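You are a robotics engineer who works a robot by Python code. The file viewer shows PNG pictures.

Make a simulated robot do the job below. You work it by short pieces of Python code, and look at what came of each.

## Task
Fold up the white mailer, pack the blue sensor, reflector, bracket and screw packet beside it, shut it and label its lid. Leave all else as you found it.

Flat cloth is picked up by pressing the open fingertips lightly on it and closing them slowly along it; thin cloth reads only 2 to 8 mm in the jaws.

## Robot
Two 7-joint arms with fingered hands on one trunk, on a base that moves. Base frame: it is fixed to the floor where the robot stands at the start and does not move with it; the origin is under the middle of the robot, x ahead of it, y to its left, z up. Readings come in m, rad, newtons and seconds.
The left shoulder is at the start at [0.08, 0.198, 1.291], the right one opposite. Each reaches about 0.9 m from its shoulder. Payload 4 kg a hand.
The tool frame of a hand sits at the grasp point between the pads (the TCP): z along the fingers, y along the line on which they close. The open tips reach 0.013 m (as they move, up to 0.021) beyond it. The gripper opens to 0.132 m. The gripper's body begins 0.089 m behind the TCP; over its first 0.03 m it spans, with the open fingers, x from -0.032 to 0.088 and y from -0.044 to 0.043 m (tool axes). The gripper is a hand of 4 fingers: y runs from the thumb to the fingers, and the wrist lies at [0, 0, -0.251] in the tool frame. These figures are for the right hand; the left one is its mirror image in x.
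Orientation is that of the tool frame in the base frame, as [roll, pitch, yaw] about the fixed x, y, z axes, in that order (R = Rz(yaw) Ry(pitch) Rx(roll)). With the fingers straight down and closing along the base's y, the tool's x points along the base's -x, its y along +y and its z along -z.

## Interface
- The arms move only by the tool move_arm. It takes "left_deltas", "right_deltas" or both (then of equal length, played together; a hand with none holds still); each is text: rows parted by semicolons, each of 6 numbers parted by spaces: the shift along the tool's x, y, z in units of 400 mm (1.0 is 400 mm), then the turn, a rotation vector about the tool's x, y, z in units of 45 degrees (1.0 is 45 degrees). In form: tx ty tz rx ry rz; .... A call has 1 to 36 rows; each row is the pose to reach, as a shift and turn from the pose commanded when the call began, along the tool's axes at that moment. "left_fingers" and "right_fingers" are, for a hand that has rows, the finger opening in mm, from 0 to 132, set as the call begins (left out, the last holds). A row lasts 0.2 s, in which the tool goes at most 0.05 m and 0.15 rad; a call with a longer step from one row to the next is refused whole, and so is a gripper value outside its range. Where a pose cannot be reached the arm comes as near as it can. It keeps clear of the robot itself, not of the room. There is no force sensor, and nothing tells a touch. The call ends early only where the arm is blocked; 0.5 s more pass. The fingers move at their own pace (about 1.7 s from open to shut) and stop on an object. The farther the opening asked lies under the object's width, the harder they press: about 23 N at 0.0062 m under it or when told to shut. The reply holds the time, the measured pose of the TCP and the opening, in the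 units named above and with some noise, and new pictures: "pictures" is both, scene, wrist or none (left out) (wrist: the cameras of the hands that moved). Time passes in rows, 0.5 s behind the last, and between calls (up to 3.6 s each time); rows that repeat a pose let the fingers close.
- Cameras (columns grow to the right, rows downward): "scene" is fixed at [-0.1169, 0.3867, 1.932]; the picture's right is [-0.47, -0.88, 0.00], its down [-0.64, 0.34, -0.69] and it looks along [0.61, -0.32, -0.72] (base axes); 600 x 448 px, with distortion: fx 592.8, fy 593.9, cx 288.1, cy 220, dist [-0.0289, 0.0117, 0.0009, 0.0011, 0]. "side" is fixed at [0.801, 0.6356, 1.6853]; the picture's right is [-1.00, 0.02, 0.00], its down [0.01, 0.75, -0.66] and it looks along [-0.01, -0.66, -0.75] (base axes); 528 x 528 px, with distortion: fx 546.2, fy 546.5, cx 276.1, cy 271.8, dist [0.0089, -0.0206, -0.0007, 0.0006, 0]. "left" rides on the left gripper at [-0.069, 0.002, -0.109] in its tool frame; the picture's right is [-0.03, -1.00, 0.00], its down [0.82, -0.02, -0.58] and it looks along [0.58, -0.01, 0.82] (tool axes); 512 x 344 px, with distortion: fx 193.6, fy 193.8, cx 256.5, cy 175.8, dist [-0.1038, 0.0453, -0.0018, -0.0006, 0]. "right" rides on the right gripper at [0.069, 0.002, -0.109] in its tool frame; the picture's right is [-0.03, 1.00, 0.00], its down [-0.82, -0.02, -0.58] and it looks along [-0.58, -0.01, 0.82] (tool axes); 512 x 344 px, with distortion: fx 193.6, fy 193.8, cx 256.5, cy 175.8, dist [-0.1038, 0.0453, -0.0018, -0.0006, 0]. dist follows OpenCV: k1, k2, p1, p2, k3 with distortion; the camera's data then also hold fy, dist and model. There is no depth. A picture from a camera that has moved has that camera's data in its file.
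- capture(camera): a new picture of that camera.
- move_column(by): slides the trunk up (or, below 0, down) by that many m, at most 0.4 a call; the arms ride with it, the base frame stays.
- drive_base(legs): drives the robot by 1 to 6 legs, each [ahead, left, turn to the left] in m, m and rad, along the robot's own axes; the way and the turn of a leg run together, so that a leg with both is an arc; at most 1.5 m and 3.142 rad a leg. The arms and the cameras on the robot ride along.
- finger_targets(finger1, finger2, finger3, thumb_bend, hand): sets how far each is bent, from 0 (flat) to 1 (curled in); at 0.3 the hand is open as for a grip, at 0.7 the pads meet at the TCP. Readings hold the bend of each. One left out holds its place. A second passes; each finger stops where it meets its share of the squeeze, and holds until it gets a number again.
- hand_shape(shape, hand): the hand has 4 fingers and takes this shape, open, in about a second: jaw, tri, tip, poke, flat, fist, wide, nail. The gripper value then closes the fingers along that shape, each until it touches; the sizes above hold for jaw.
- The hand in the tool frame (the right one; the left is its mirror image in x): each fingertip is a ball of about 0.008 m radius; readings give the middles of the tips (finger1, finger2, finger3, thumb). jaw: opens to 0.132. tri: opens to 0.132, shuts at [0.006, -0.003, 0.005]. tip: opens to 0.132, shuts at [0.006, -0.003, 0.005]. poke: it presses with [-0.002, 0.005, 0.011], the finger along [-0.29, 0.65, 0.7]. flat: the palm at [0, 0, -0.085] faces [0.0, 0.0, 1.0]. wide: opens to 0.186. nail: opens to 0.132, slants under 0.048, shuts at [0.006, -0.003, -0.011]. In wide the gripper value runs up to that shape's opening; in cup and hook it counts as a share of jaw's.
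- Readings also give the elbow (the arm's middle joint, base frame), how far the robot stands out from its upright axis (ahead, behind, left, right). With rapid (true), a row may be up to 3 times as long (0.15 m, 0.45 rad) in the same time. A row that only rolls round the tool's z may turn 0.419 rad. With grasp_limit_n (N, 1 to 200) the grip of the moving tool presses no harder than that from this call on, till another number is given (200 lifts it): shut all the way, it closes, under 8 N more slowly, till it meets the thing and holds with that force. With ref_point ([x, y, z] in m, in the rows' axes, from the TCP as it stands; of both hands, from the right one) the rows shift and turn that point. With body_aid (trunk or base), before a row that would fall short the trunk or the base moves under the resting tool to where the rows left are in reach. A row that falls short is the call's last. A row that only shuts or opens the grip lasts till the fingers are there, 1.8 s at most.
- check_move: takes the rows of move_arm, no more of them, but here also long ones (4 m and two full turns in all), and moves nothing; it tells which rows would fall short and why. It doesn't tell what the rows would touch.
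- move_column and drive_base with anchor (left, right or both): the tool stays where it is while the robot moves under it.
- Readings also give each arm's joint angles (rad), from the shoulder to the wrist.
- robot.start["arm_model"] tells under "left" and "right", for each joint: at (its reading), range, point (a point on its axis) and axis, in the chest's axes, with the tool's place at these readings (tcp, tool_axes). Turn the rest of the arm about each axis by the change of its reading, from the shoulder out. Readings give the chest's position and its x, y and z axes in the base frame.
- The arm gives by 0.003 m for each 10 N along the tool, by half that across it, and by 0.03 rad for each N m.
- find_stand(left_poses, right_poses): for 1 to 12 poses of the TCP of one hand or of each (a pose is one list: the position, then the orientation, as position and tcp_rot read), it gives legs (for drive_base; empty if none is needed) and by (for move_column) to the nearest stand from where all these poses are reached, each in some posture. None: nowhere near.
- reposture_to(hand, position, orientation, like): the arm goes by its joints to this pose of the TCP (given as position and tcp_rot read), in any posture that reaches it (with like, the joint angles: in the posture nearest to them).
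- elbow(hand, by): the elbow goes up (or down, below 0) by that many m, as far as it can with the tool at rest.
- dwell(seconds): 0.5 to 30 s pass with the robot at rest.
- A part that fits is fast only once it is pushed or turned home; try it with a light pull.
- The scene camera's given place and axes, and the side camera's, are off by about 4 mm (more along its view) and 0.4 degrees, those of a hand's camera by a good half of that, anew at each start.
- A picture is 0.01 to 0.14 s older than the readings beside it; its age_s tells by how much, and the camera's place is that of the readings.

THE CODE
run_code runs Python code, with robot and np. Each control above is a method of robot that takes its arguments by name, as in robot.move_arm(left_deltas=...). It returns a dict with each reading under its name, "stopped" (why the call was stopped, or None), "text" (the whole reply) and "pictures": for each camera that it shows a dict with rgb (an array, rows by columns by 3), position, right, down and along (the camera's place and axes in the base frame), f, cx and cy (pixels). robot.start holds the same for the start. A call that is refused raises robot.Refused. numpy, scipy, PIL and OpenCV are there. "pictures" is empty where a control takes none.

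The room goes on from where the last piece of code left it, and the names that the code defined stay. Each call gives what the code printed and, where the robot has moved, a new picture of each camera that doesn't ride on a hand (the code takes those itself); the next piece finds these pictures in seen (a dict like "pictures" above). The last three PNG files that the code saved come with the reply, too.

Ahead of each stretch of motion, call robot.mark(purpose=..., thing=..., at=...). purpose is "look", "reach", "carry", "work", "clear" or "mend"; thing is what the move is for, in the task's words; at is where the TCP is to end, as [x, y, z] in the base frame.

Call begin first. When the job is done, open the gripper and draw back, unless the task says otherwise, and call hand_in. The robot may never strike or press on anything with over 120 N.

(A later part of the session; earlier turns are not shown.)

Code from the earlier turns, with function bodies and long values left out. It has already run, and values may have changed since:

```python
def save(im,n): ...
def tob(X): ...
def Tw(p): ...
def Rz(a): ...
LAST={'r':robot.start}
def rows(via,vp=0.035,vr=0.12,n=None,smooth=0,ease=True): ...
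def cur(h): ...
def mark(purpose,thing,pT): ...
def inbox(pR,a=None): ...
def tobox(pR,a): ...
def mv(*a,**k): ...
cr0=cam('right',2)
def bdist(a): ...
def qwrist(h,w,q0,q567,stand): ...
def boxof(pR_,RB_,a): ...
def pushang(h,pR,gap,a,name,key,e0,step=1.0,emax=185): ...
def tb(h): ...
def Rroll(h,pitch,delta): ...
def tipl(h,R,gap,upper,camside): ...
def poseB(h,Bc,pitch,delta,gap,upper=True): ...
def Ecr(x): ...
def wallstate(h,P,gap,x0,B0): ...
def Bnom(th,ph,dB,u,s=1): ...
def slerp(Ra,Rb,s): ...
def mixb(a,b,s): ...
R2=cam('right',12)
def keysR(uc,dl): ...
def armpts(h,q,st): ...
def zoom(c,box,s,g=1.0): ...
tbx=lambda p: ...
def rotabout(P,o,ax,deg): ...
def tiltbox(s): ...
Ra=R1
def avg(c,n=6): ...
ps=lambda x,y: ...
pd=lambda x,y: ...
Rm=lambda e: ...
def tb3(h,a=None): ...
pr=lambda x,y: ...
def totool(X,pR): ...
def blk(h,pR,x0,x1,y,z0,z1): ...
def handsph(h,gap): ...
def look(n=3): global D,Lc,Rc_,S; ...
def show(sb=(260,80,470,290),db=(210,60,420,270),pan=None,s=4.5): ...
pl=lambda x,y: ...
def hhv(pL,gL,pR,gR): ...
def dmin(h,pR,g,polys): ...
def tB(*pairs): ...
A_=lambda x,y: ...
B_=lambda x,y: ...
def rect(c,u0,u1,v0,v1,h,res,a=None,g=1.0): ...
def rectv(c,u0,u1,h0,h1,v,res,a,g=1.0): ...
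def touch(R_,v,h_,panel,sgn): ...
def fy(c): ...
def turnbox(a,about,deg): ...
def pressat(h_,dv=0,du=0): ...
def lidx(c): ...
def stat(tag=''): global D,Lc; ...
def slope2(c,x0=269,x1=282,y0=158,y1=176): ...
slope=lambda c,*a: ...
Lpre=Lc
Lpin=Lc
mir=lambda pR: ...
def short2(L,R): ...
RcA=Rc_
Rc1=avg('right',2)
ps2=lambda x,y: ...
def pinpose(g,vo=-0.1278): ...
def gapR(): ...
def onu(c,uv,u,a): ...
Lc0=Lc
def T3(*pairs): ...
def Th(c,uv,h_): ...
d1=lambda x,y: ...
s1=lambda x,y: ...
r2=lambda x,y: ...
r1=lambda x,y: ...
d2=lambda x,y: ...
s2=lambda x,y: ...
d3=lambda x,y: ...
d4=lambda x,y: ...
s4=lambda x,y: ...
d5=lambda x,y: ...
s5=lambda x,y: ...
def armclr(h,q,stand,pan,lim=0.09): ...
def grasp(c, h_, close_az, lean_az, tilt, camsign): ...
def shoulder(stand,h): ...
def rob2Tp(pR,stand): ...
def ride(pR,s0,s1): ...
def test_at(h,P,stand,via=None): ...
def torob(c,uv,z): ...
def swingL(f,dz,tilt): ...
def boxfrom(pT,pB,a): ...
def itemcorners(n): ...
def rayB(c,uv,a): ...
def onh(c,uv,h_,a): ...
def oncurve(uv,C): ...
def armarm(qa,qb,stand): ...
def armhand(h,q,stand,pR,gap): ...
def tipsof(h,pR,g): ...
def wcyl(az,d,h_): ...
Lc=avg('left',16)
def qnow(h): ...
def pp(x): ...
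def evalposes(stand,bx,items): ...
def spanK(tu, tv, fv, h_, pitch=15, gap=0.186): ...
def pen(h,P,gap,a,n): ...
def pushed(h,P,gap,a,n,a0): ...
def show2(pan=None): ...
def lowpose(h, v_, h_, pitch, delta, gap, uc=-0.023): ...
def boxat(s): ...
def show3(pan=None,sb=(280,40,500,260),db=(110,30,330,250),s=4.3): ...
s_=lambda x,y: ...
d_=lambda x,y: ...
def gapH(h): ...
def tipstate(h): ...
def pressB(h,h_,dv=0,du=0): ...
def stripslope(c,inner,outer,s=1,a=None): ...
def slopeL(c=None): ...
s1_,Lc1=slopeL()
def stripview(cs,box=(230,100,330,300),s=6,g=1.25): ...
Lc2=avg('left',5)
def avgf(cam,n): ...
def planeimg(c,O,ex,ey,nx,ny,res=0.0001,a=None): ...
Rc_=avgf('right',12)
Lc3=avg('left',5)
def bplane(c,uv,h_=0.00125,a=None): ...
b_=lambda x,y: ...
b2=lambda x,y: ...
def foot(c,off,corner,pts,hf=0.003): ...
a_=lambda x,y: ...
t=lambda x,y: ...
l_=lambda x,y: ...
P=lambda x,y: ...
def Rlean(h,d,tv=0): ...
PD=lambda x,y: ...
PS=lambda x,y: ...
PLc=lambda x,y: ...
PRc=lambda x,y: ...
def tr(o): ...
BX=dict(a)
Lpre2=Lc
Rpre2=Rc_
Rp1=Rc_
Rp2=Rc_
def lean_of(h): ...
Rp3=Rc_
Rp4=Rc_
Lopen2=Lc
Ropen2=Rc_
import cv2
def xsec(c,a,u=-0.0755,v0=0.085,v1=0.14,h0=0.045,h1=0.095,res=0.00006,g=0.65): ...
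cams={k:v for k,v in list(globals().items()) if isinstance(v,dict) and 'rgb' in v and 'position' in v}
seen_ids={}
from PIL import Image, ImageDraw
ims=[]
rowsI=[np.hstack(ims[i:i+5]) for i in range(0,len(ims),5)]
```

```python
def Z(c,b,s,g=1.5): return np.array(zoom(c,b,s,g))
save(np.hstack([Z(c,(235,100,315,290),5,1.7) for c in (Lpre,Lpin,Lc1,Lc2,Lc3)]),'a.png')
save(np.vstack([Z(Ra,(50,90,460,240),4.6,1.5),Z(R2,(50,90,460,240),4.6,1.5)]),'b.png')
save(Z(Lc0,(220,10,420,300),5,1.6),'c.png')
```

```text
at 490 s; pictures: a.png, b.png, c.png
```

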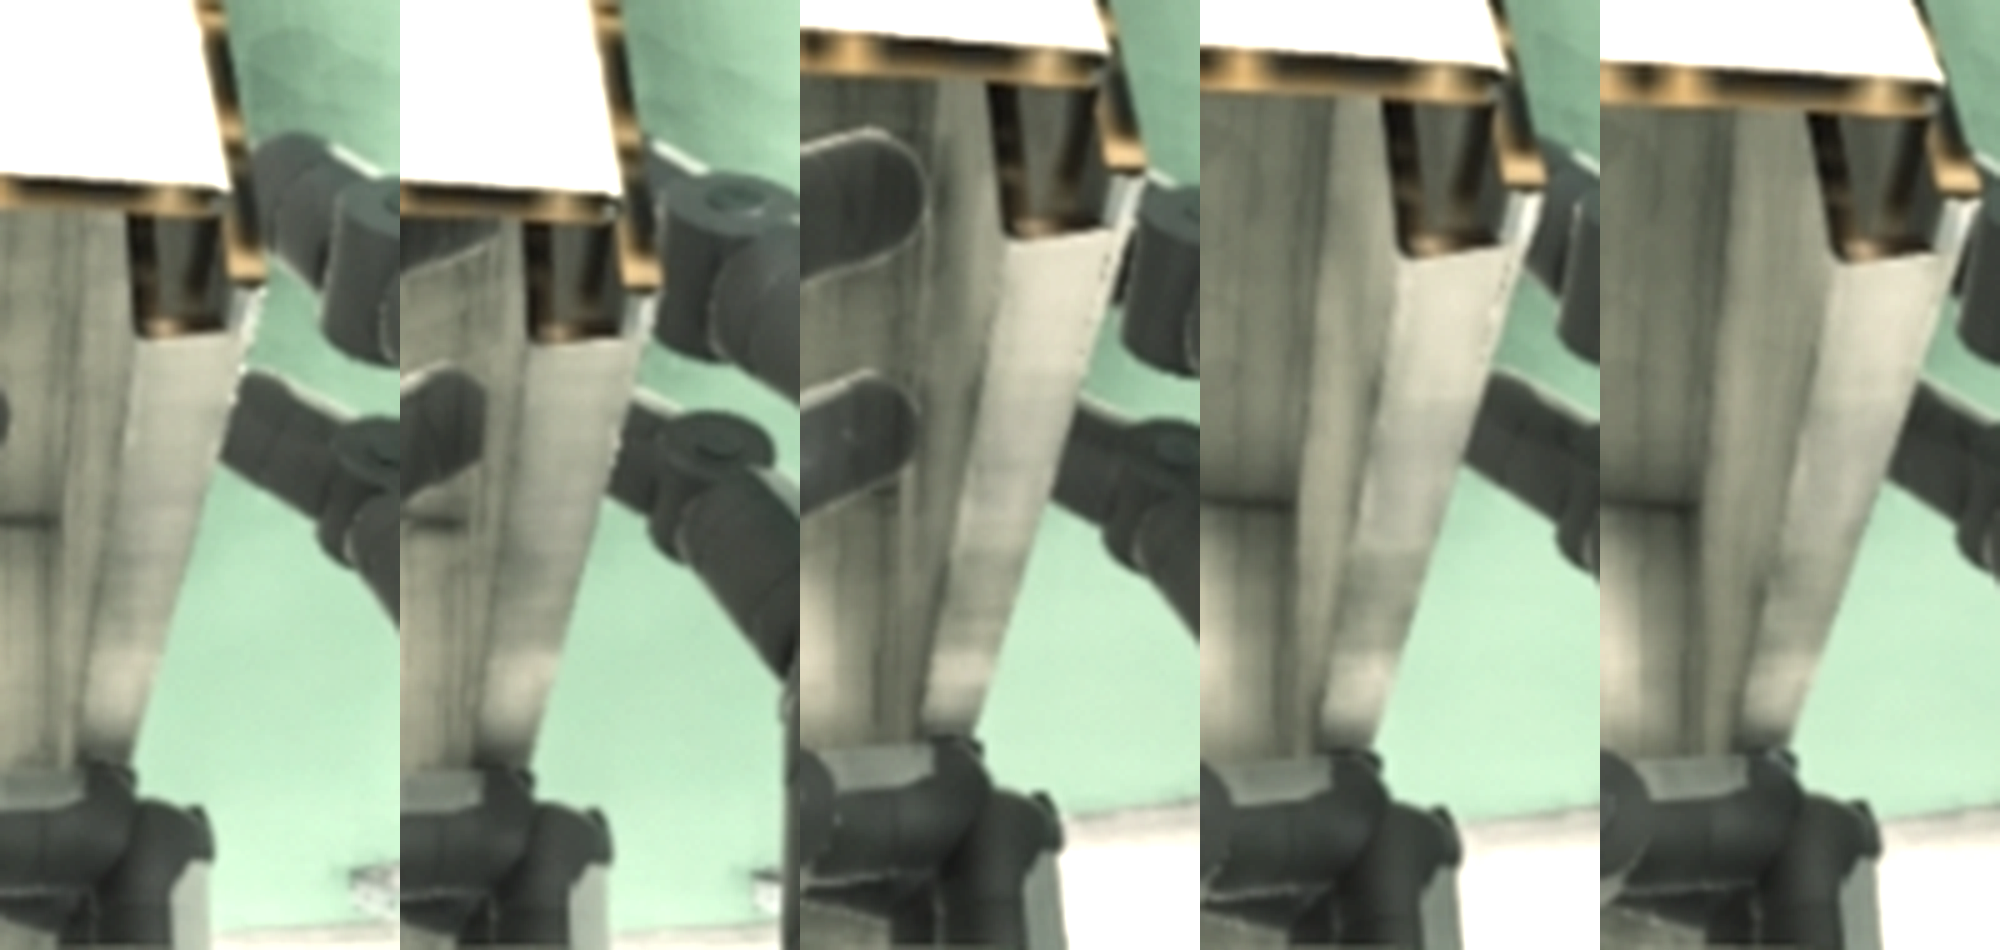

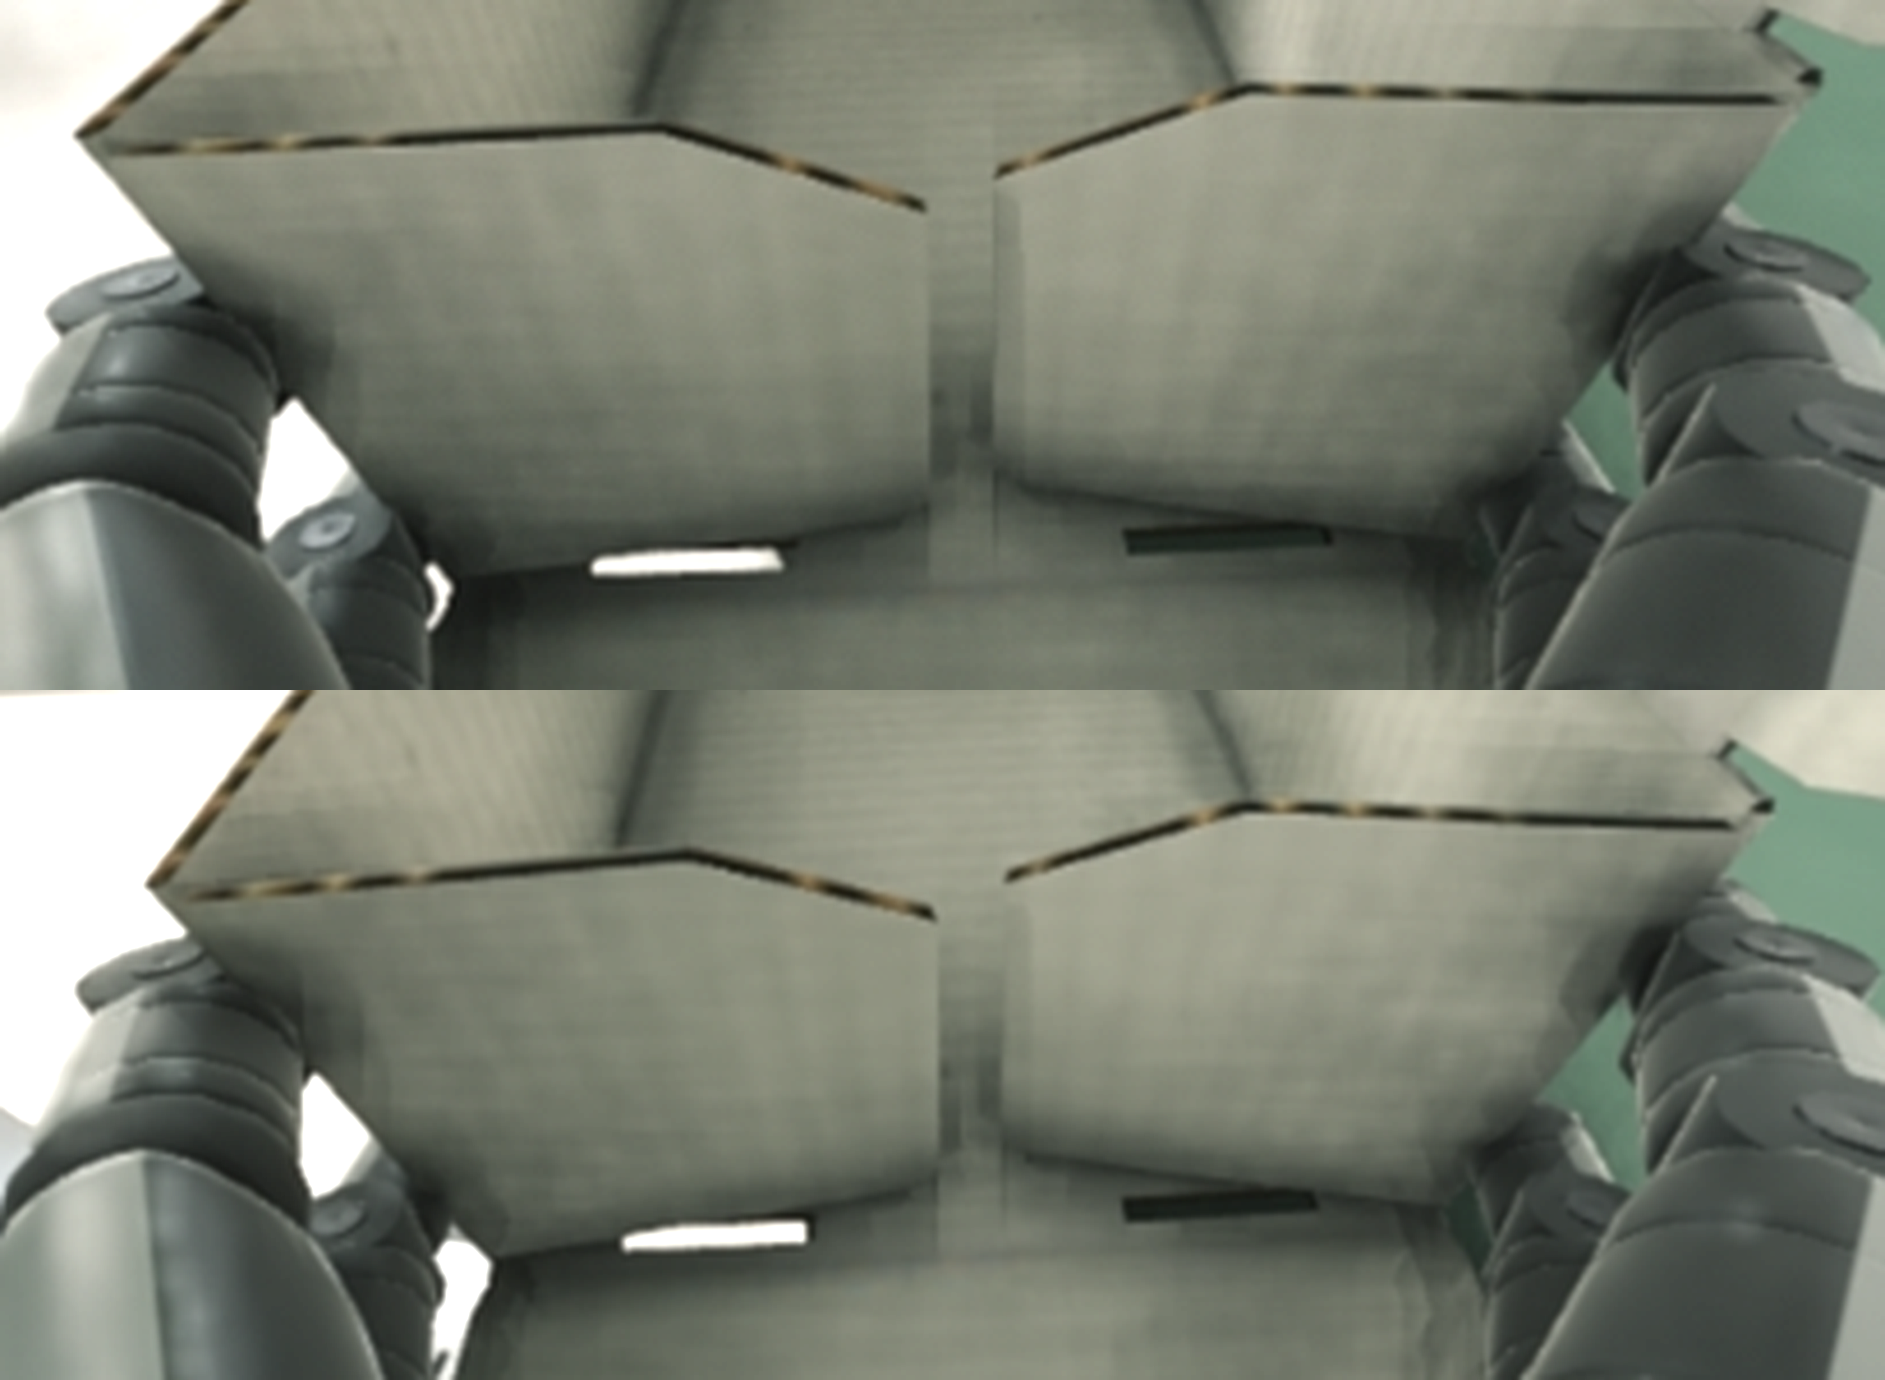

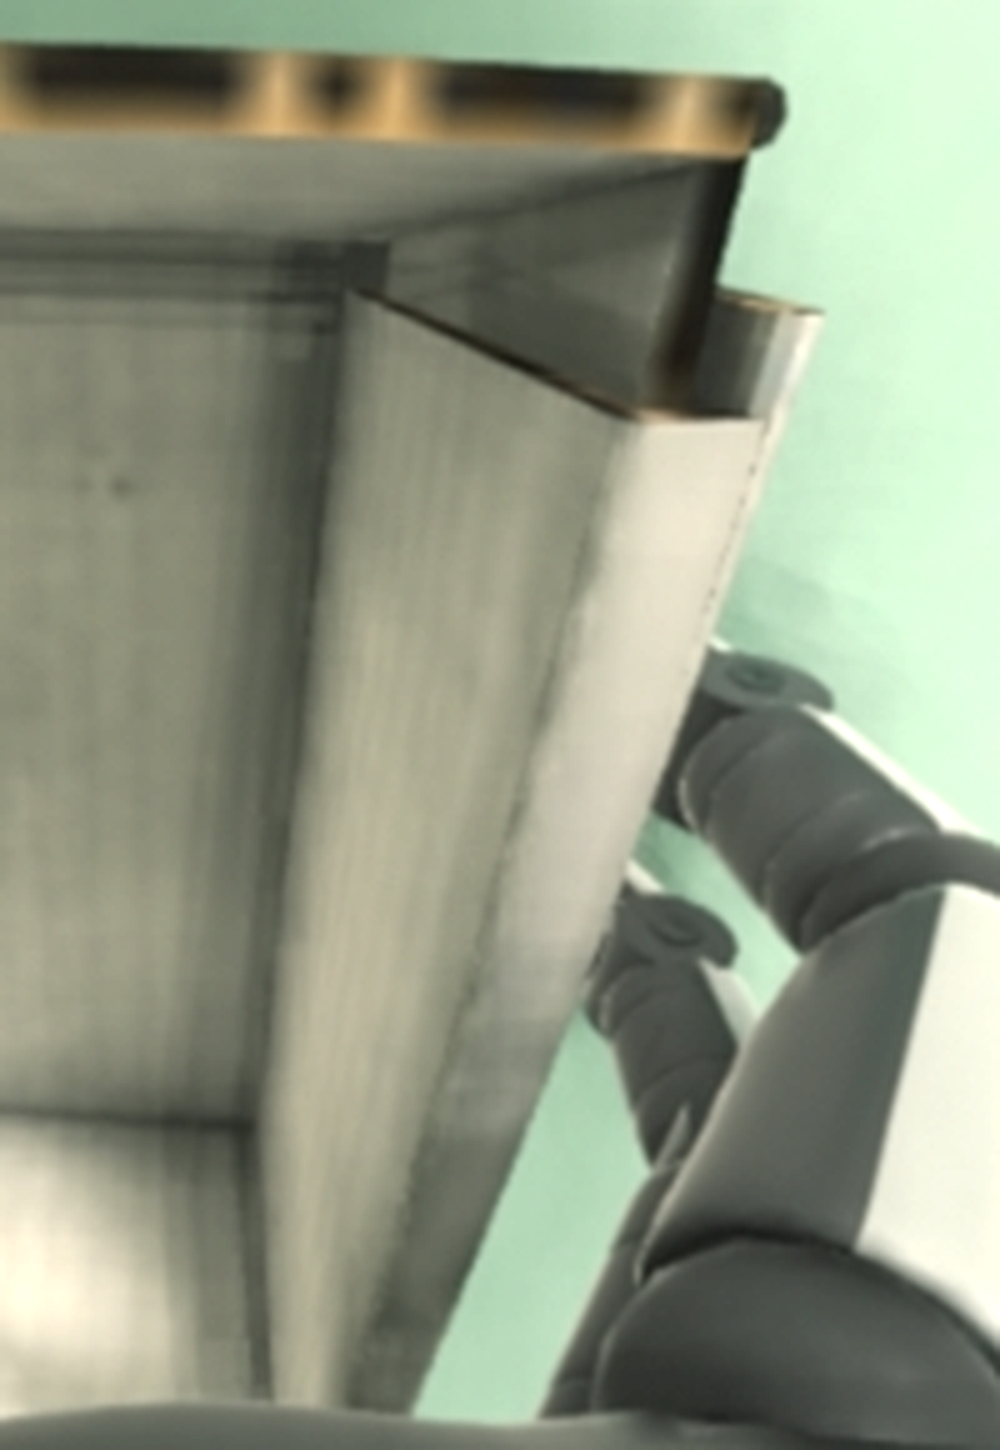

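```python
def gray(c): 
    x=np.asarray(c['rgb']).astype(np.float32).mean(2); return x
seq=[('pre',Rpre2),('p1',Rp1),('p2',Rp2),('p3',Rp3),('p4',Rp4),('open',Ropen2)]
ref=gray(Rp2)
outs=[]
for n,c in seq:
    g=gray(c)
    best=None
    t=ref[48:75,205:262]; t=(t-t.mean())/t.std()
    for dx in np.arange(-4,4.01,0.25):
        for dy in np.arange(-4,4.01,0.25):
            M=np.float32([[1,0,205+dx],[0,1,48+dy]])
            s_=cv2.warpAffine(g,M,(57,27),flags=cv2.INTER_CUBIC|cv2.WARP_INVERSE_MAP)
            hp=lambda z: z-cv2.GaussianBlur(z,(0,0),2.5)
            v=(hp(s_)*hp(t)).sum()/np.sqrt((hp(s_)**2).sum()*(hp(t)**2).sum())
            if best is None or v>best[0]: best=(v,dx,dy)
    print(n,np.round(best,2))
    M=np.float32([[1/16,0,195+best[1]],[0,1/16,30+best[2]]])
    z=cv2.warpAffine(g,M,(16*100,16*17),flags=cv2.INTER_LANCZOS4|cv2.WARP_INVERSE_MAP)
    m=np.median(g[55:70,215:255])
    z=np.clip(z/m*200,0,255).astype(np.uint8)
    z[::16*4,:20]=255
    outs.append(z)
save(np.dstack([np.vstack(outs)]*3),'a.png')
```

```text
pre [ 0.8 -1.5 -1. ]
p1 [ 0.9  -0.25  0.  ]
p2 [1. 0. 0.]
p3 [ 0.88  0.   -0.5 ]
p4 [ 0.85 -0.25 -0.25]
open [ 0.58 -1.5   3.5 ]
at 490 s; pictures: a.png
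```

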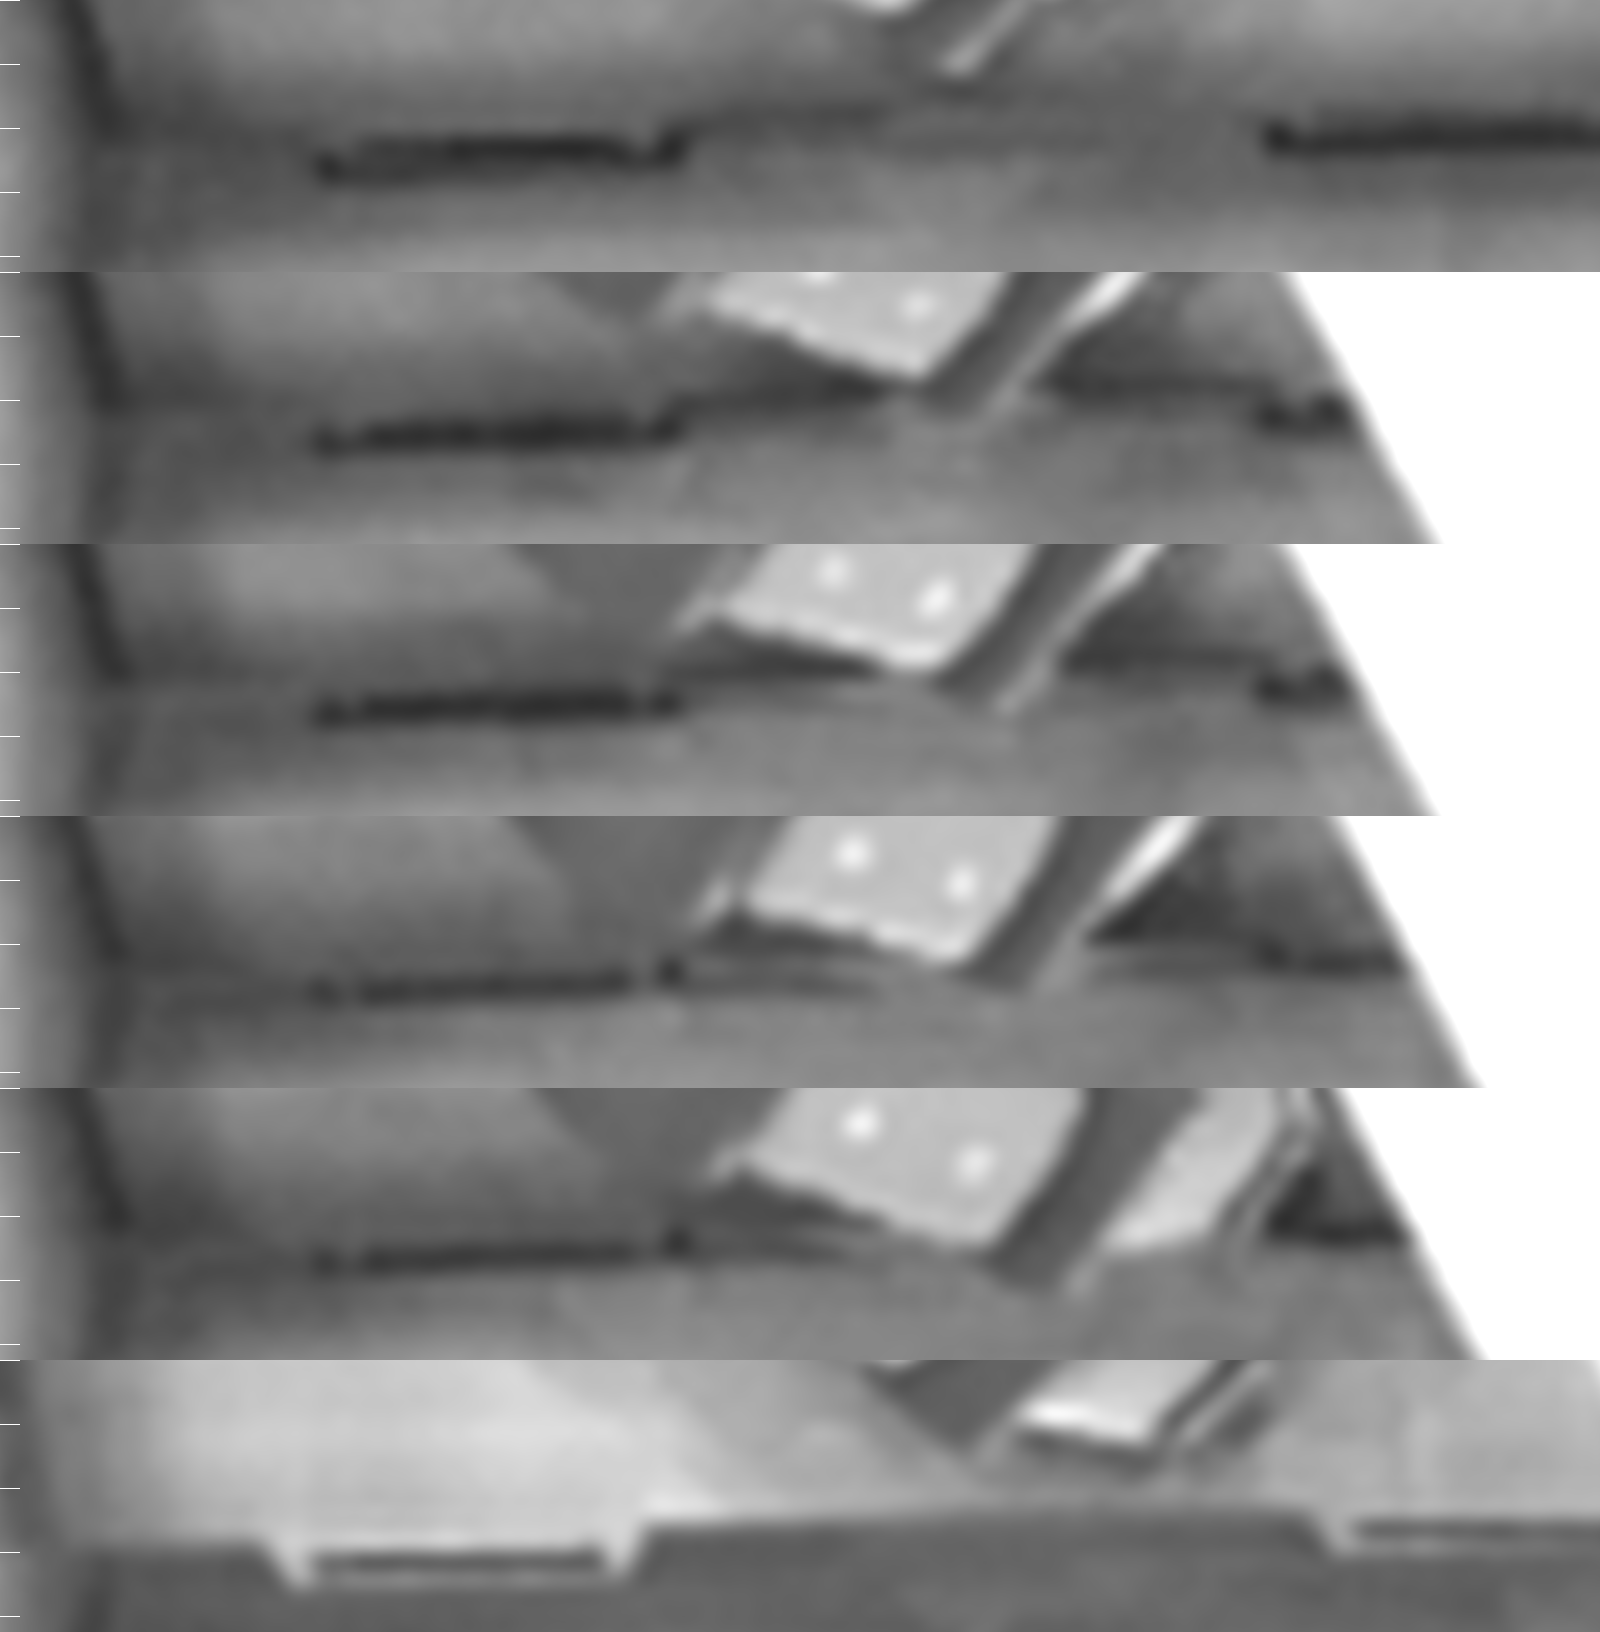

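```python
save(np.vstack([Z(Ropen2,(160,68,230,98),26,1.2),Z(Rpre2,(160,65,230,95),26,1.2)]),'a.png')
save(np.hstack([Z(RcA,(150,170,260,280),8,1.4),Z(Rc1,(170,200,280,310),8,1.4)]),'b.png')
save(Z(cr0,(130,150,300,260),10,1.5),'c.png')
```

```text
at 490 s; pictures: a.png, b.png, c.png
```

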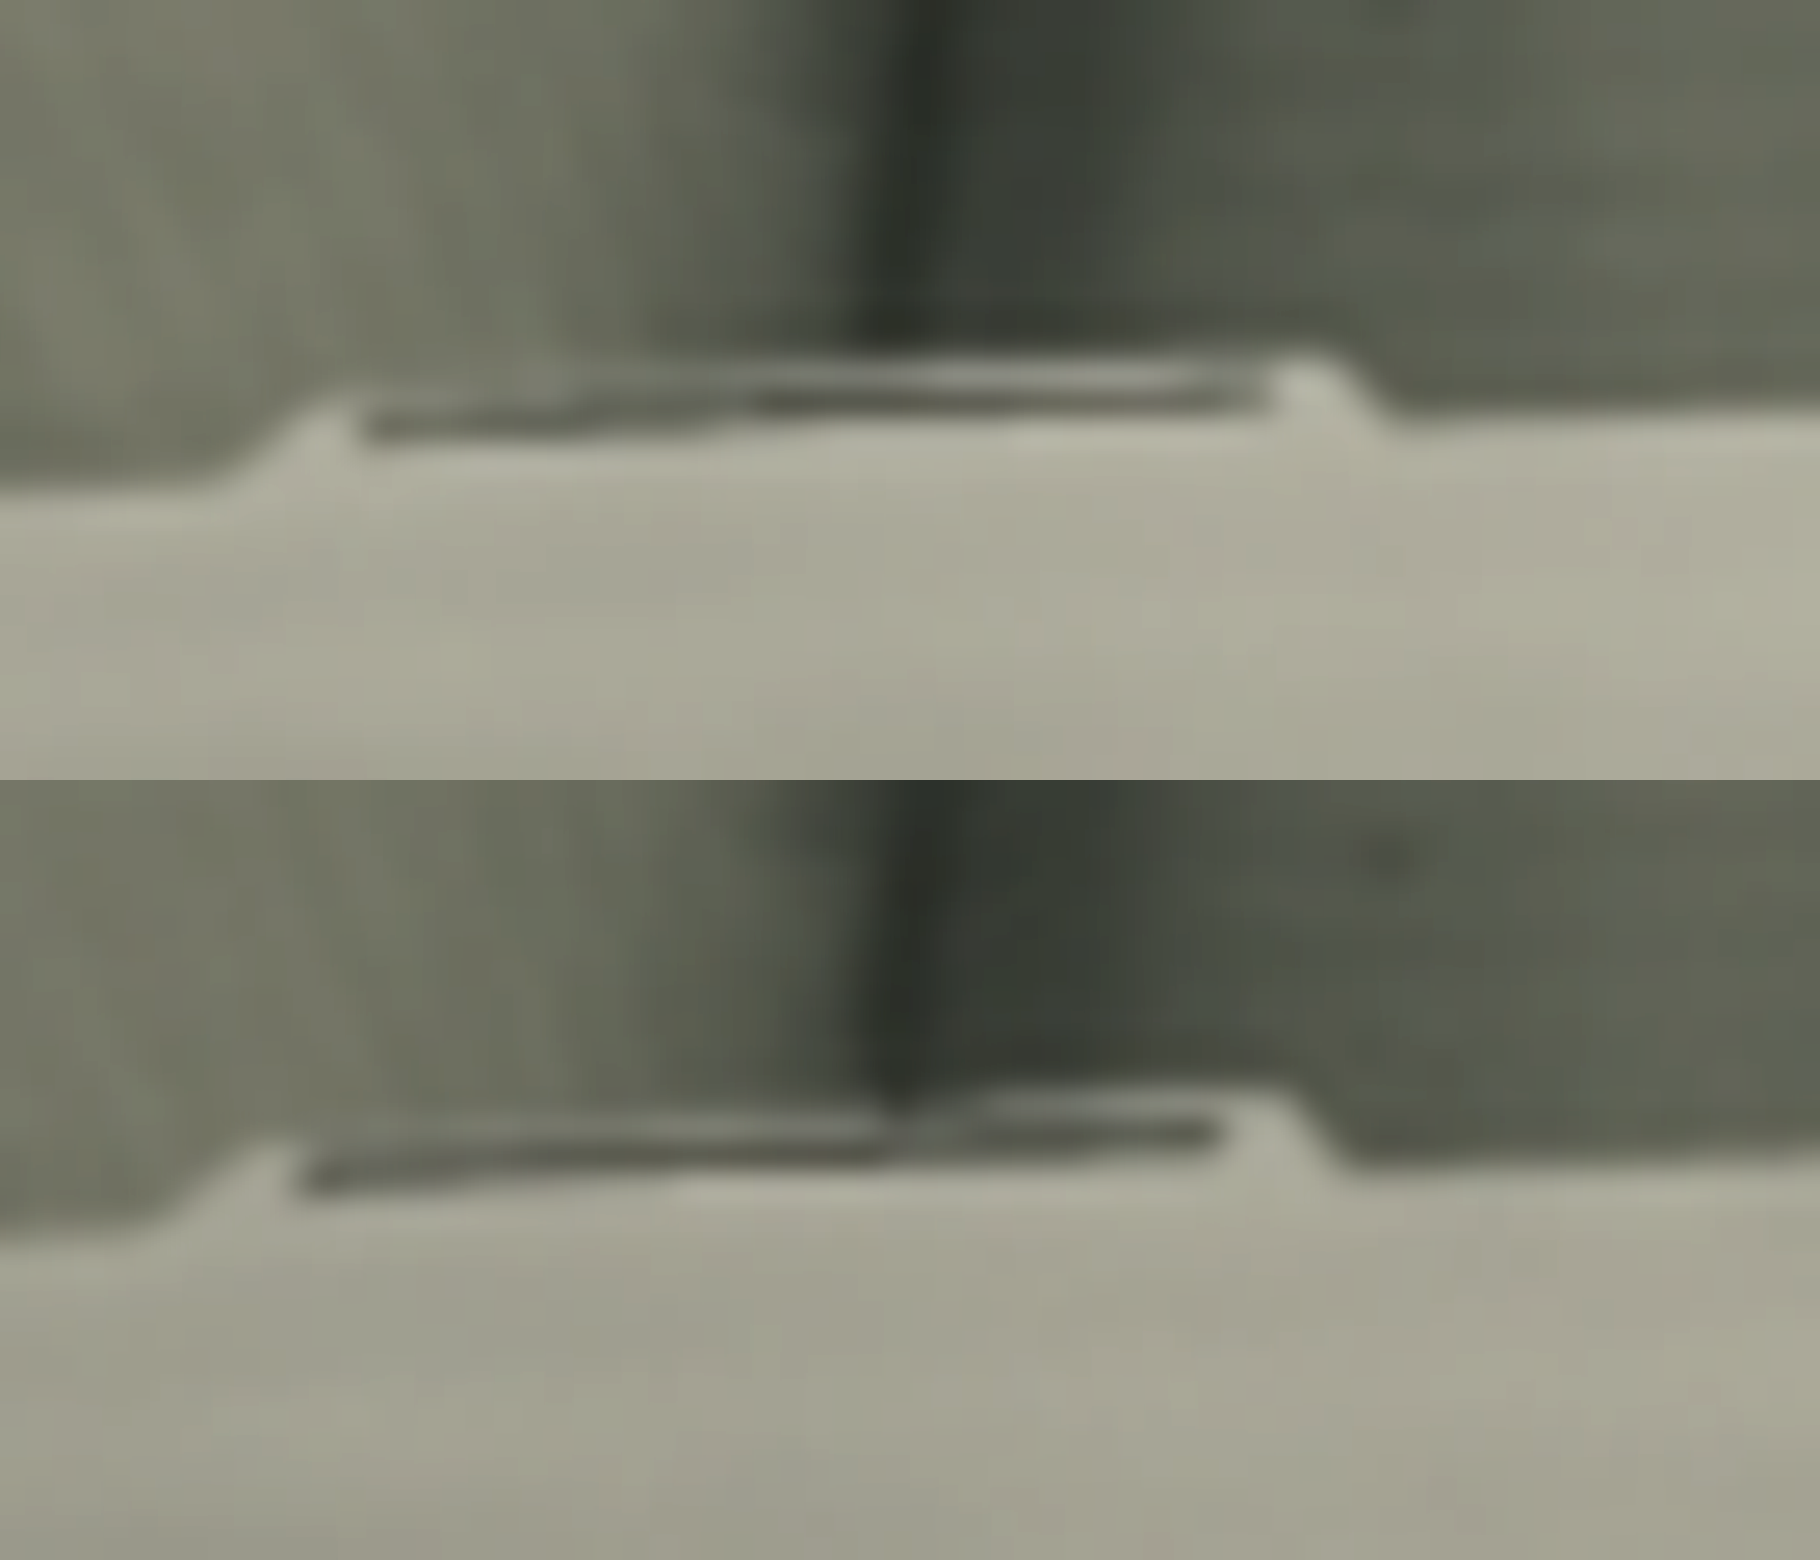

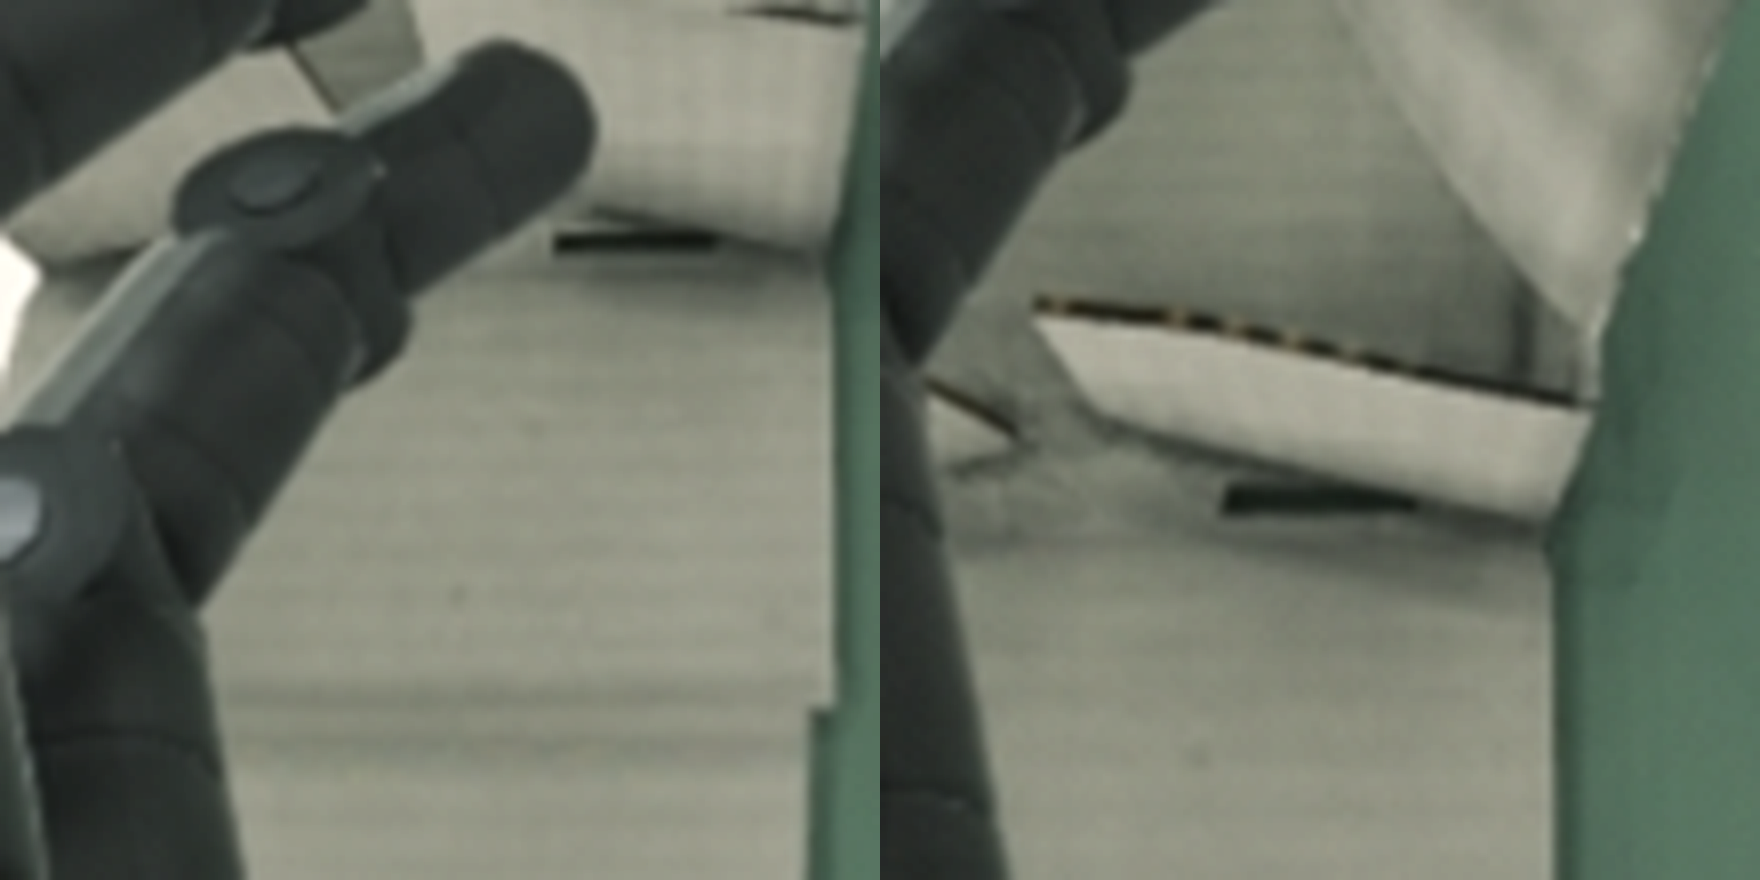

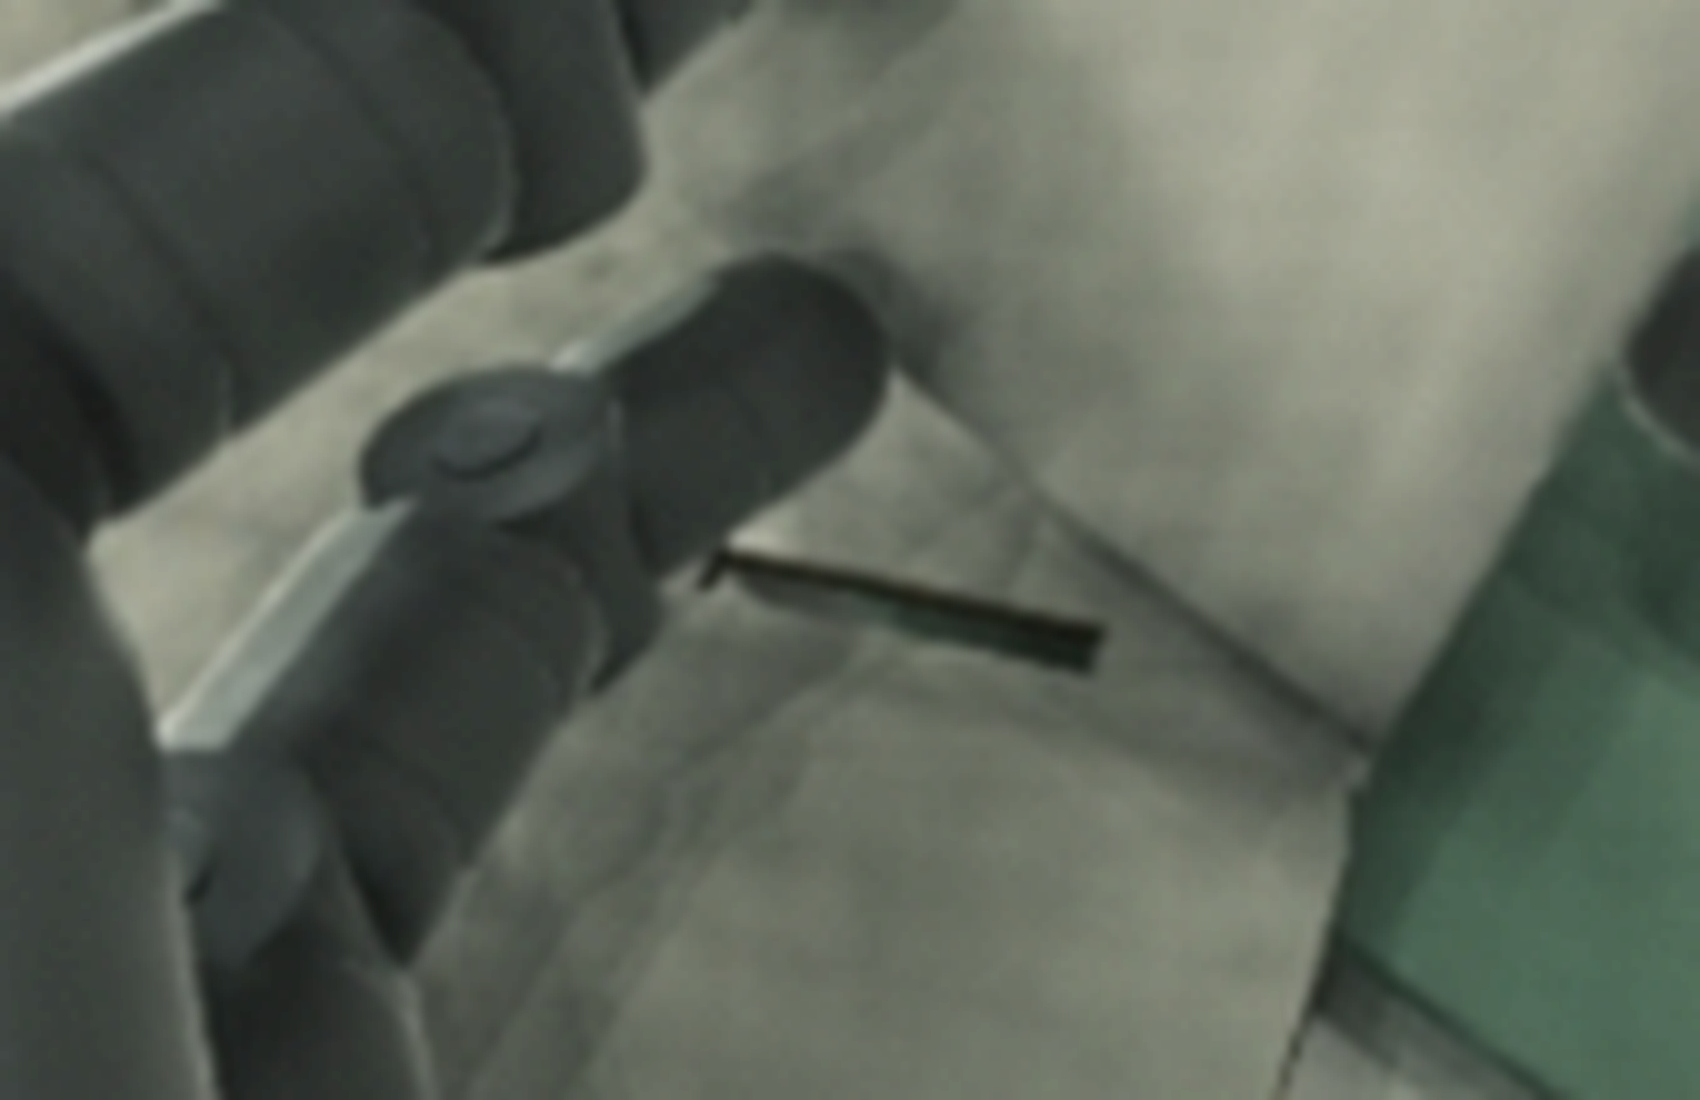

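```python
def shiftbox(a,du=0,dv=0):
    b=dict(a); d=Rz(a['rot'])@np.array([du,dv,0]); b['cu']+=d[0]; b['cv']+=d[1]; return b
BX=shiftbox(BX,0,0.0103); BX.update(F=90,B=90,oL=90,iL=180,oR=80)
cL=cur('left'); print(tobox(cL,BX)[0])
tL=inbox((np.array([-0.002,0.1135,0.049]),Rlean('left',30)))
mark('mend','white mailer: lock the left side wall',tL[0])
mv(L=rows([cL,tL],n=4),lf=30)
mv(L=[tL],lf=0,grasp_limit_n=12)
print(tb3('left')); print(lean_of('left'))
look(4); Lq0=Lc; Rq0=Rc_
save(xsec(Lc,BX,u=-0.072,v0=0.098,v1=0.133,h0=0.062,h1=0.092,res=0.00004),'a.png')
save(Z(Lc,(0,0,512,344),2.5,1.3),'b.png')
```

```text
[0.022  0.1062 0.045 ]
TEXT ["left joints allow a turn about the tool's z of: [1.745, -4.538]"]
rows 4 clock 491.0
left T [0.2591 0.05   0.0492] err mm [-0.1 -1.5  0.2] deg [-0.  -0.1 -0. ] open 0.0295 q [0.113, -0.157, 0.89, 1.356, 0.855, -1.957, -1.314]
TEXT ["left joints allow a turn about the tool's z of: [1.745, -4.538]"]
rows 1 clock 492.1
left T [0.2601 0.0505 0.0504] err mm [ 0.9 -0.9  1.4] deg [ 0.2 -0.2 -0. ] open 0.0151 q [0.115, -0.155, 0.888, 1.354, 0.853, -1.958, -1.318]
[[-0.0143  0.0982  0.0383]
 [ 0.0172  0.1015  0.0564]
 [ 0.0168  0.1258  0.0565]
 [-0.0155  0.1255  0.0371]]
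(array([-0.0007,  0.1134,  0.0504]), 30.0, 0.2)
at 492 s; pictures: scene, side, a.png, b.png
```

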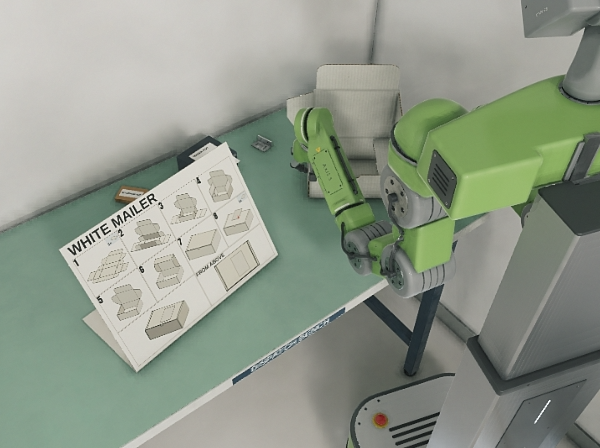

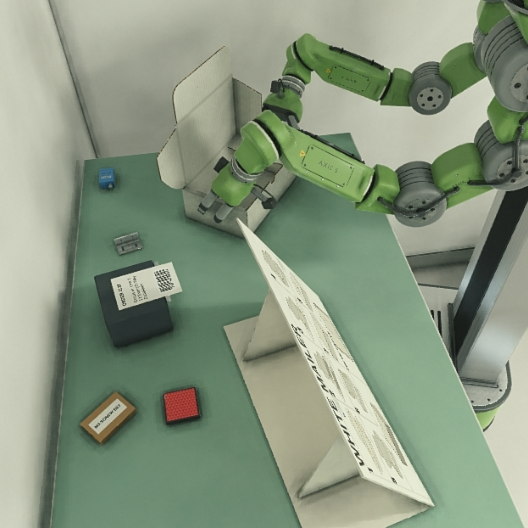

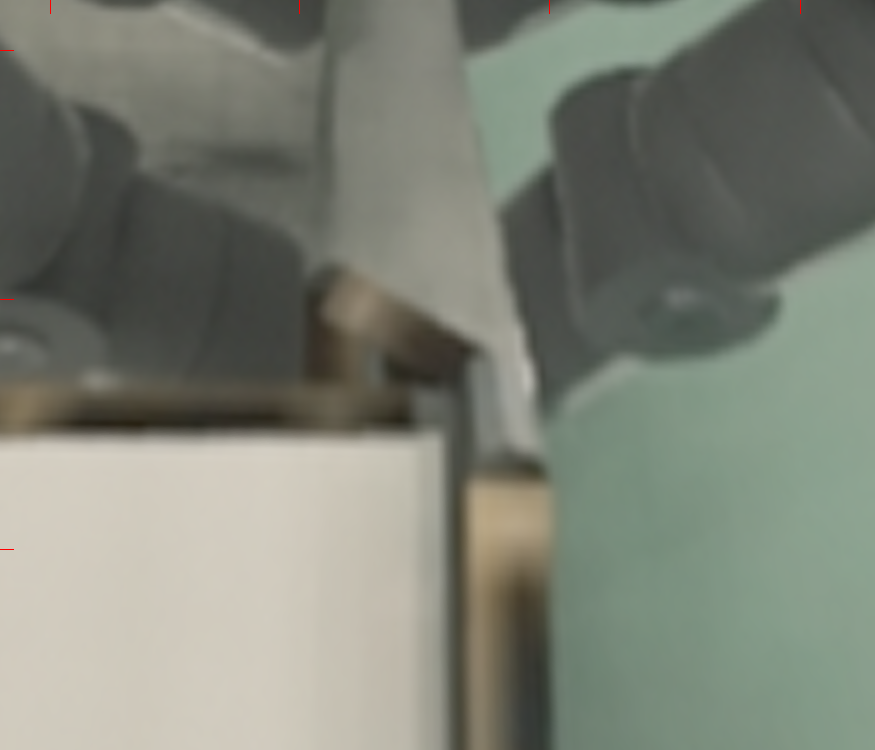

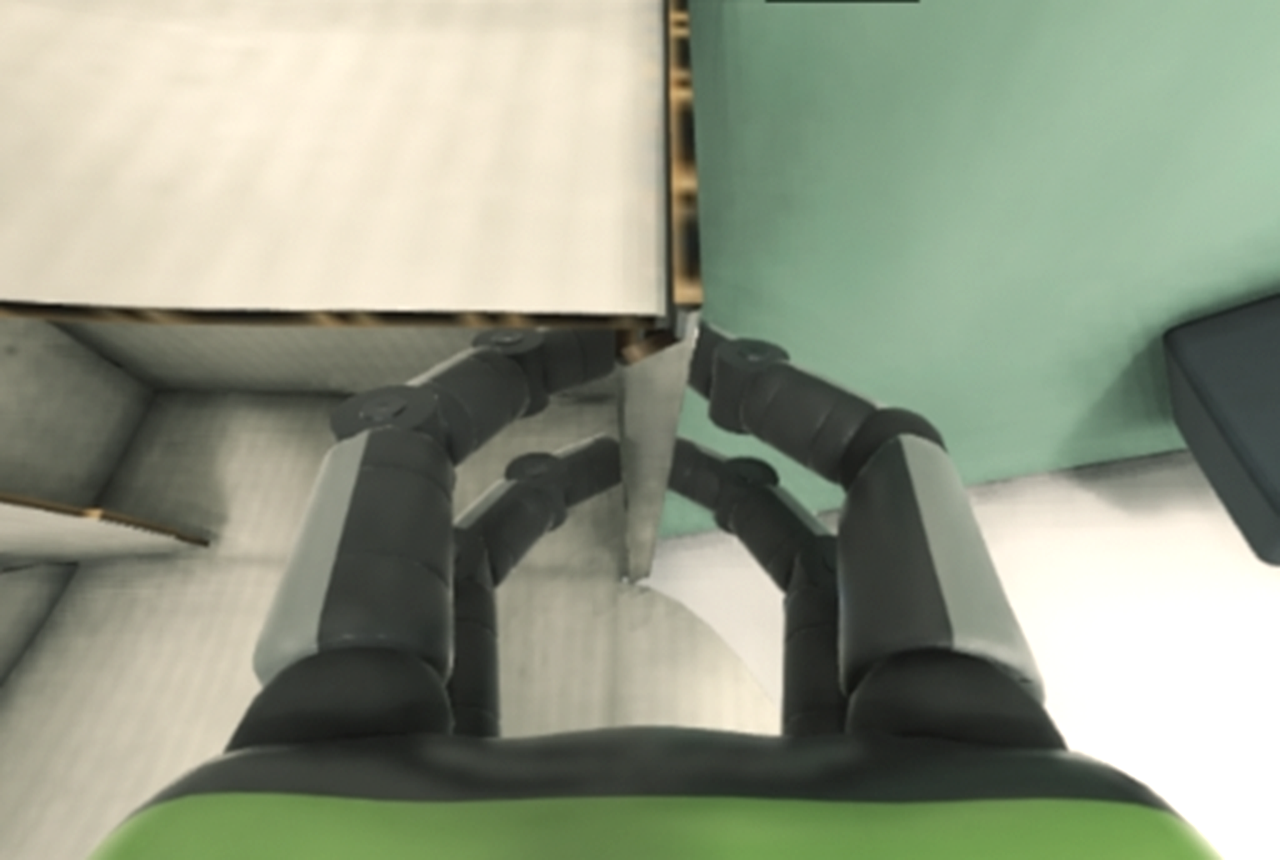

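```python
def foot(c,s=14): return Z(c,(190,22,310,52),s,1.7)
save(np.vstack([foot(Rpre2),foot(Rp3),foot(Rq0)]),'a.png')
print(LAST['r']['left_bend'],LAST['r']['left_fingertips'])
```

```text
[0.66, 0.68, 0.68, 0.66] [[-0.0178, 0.0152, 0.0036], [0.0185, 0.0118, 0.0037], [0.0182, -0.0125, 0.0035], [-0.0195, -0.0121, 0.0041]]
at 492 s; pictures: a.png
```

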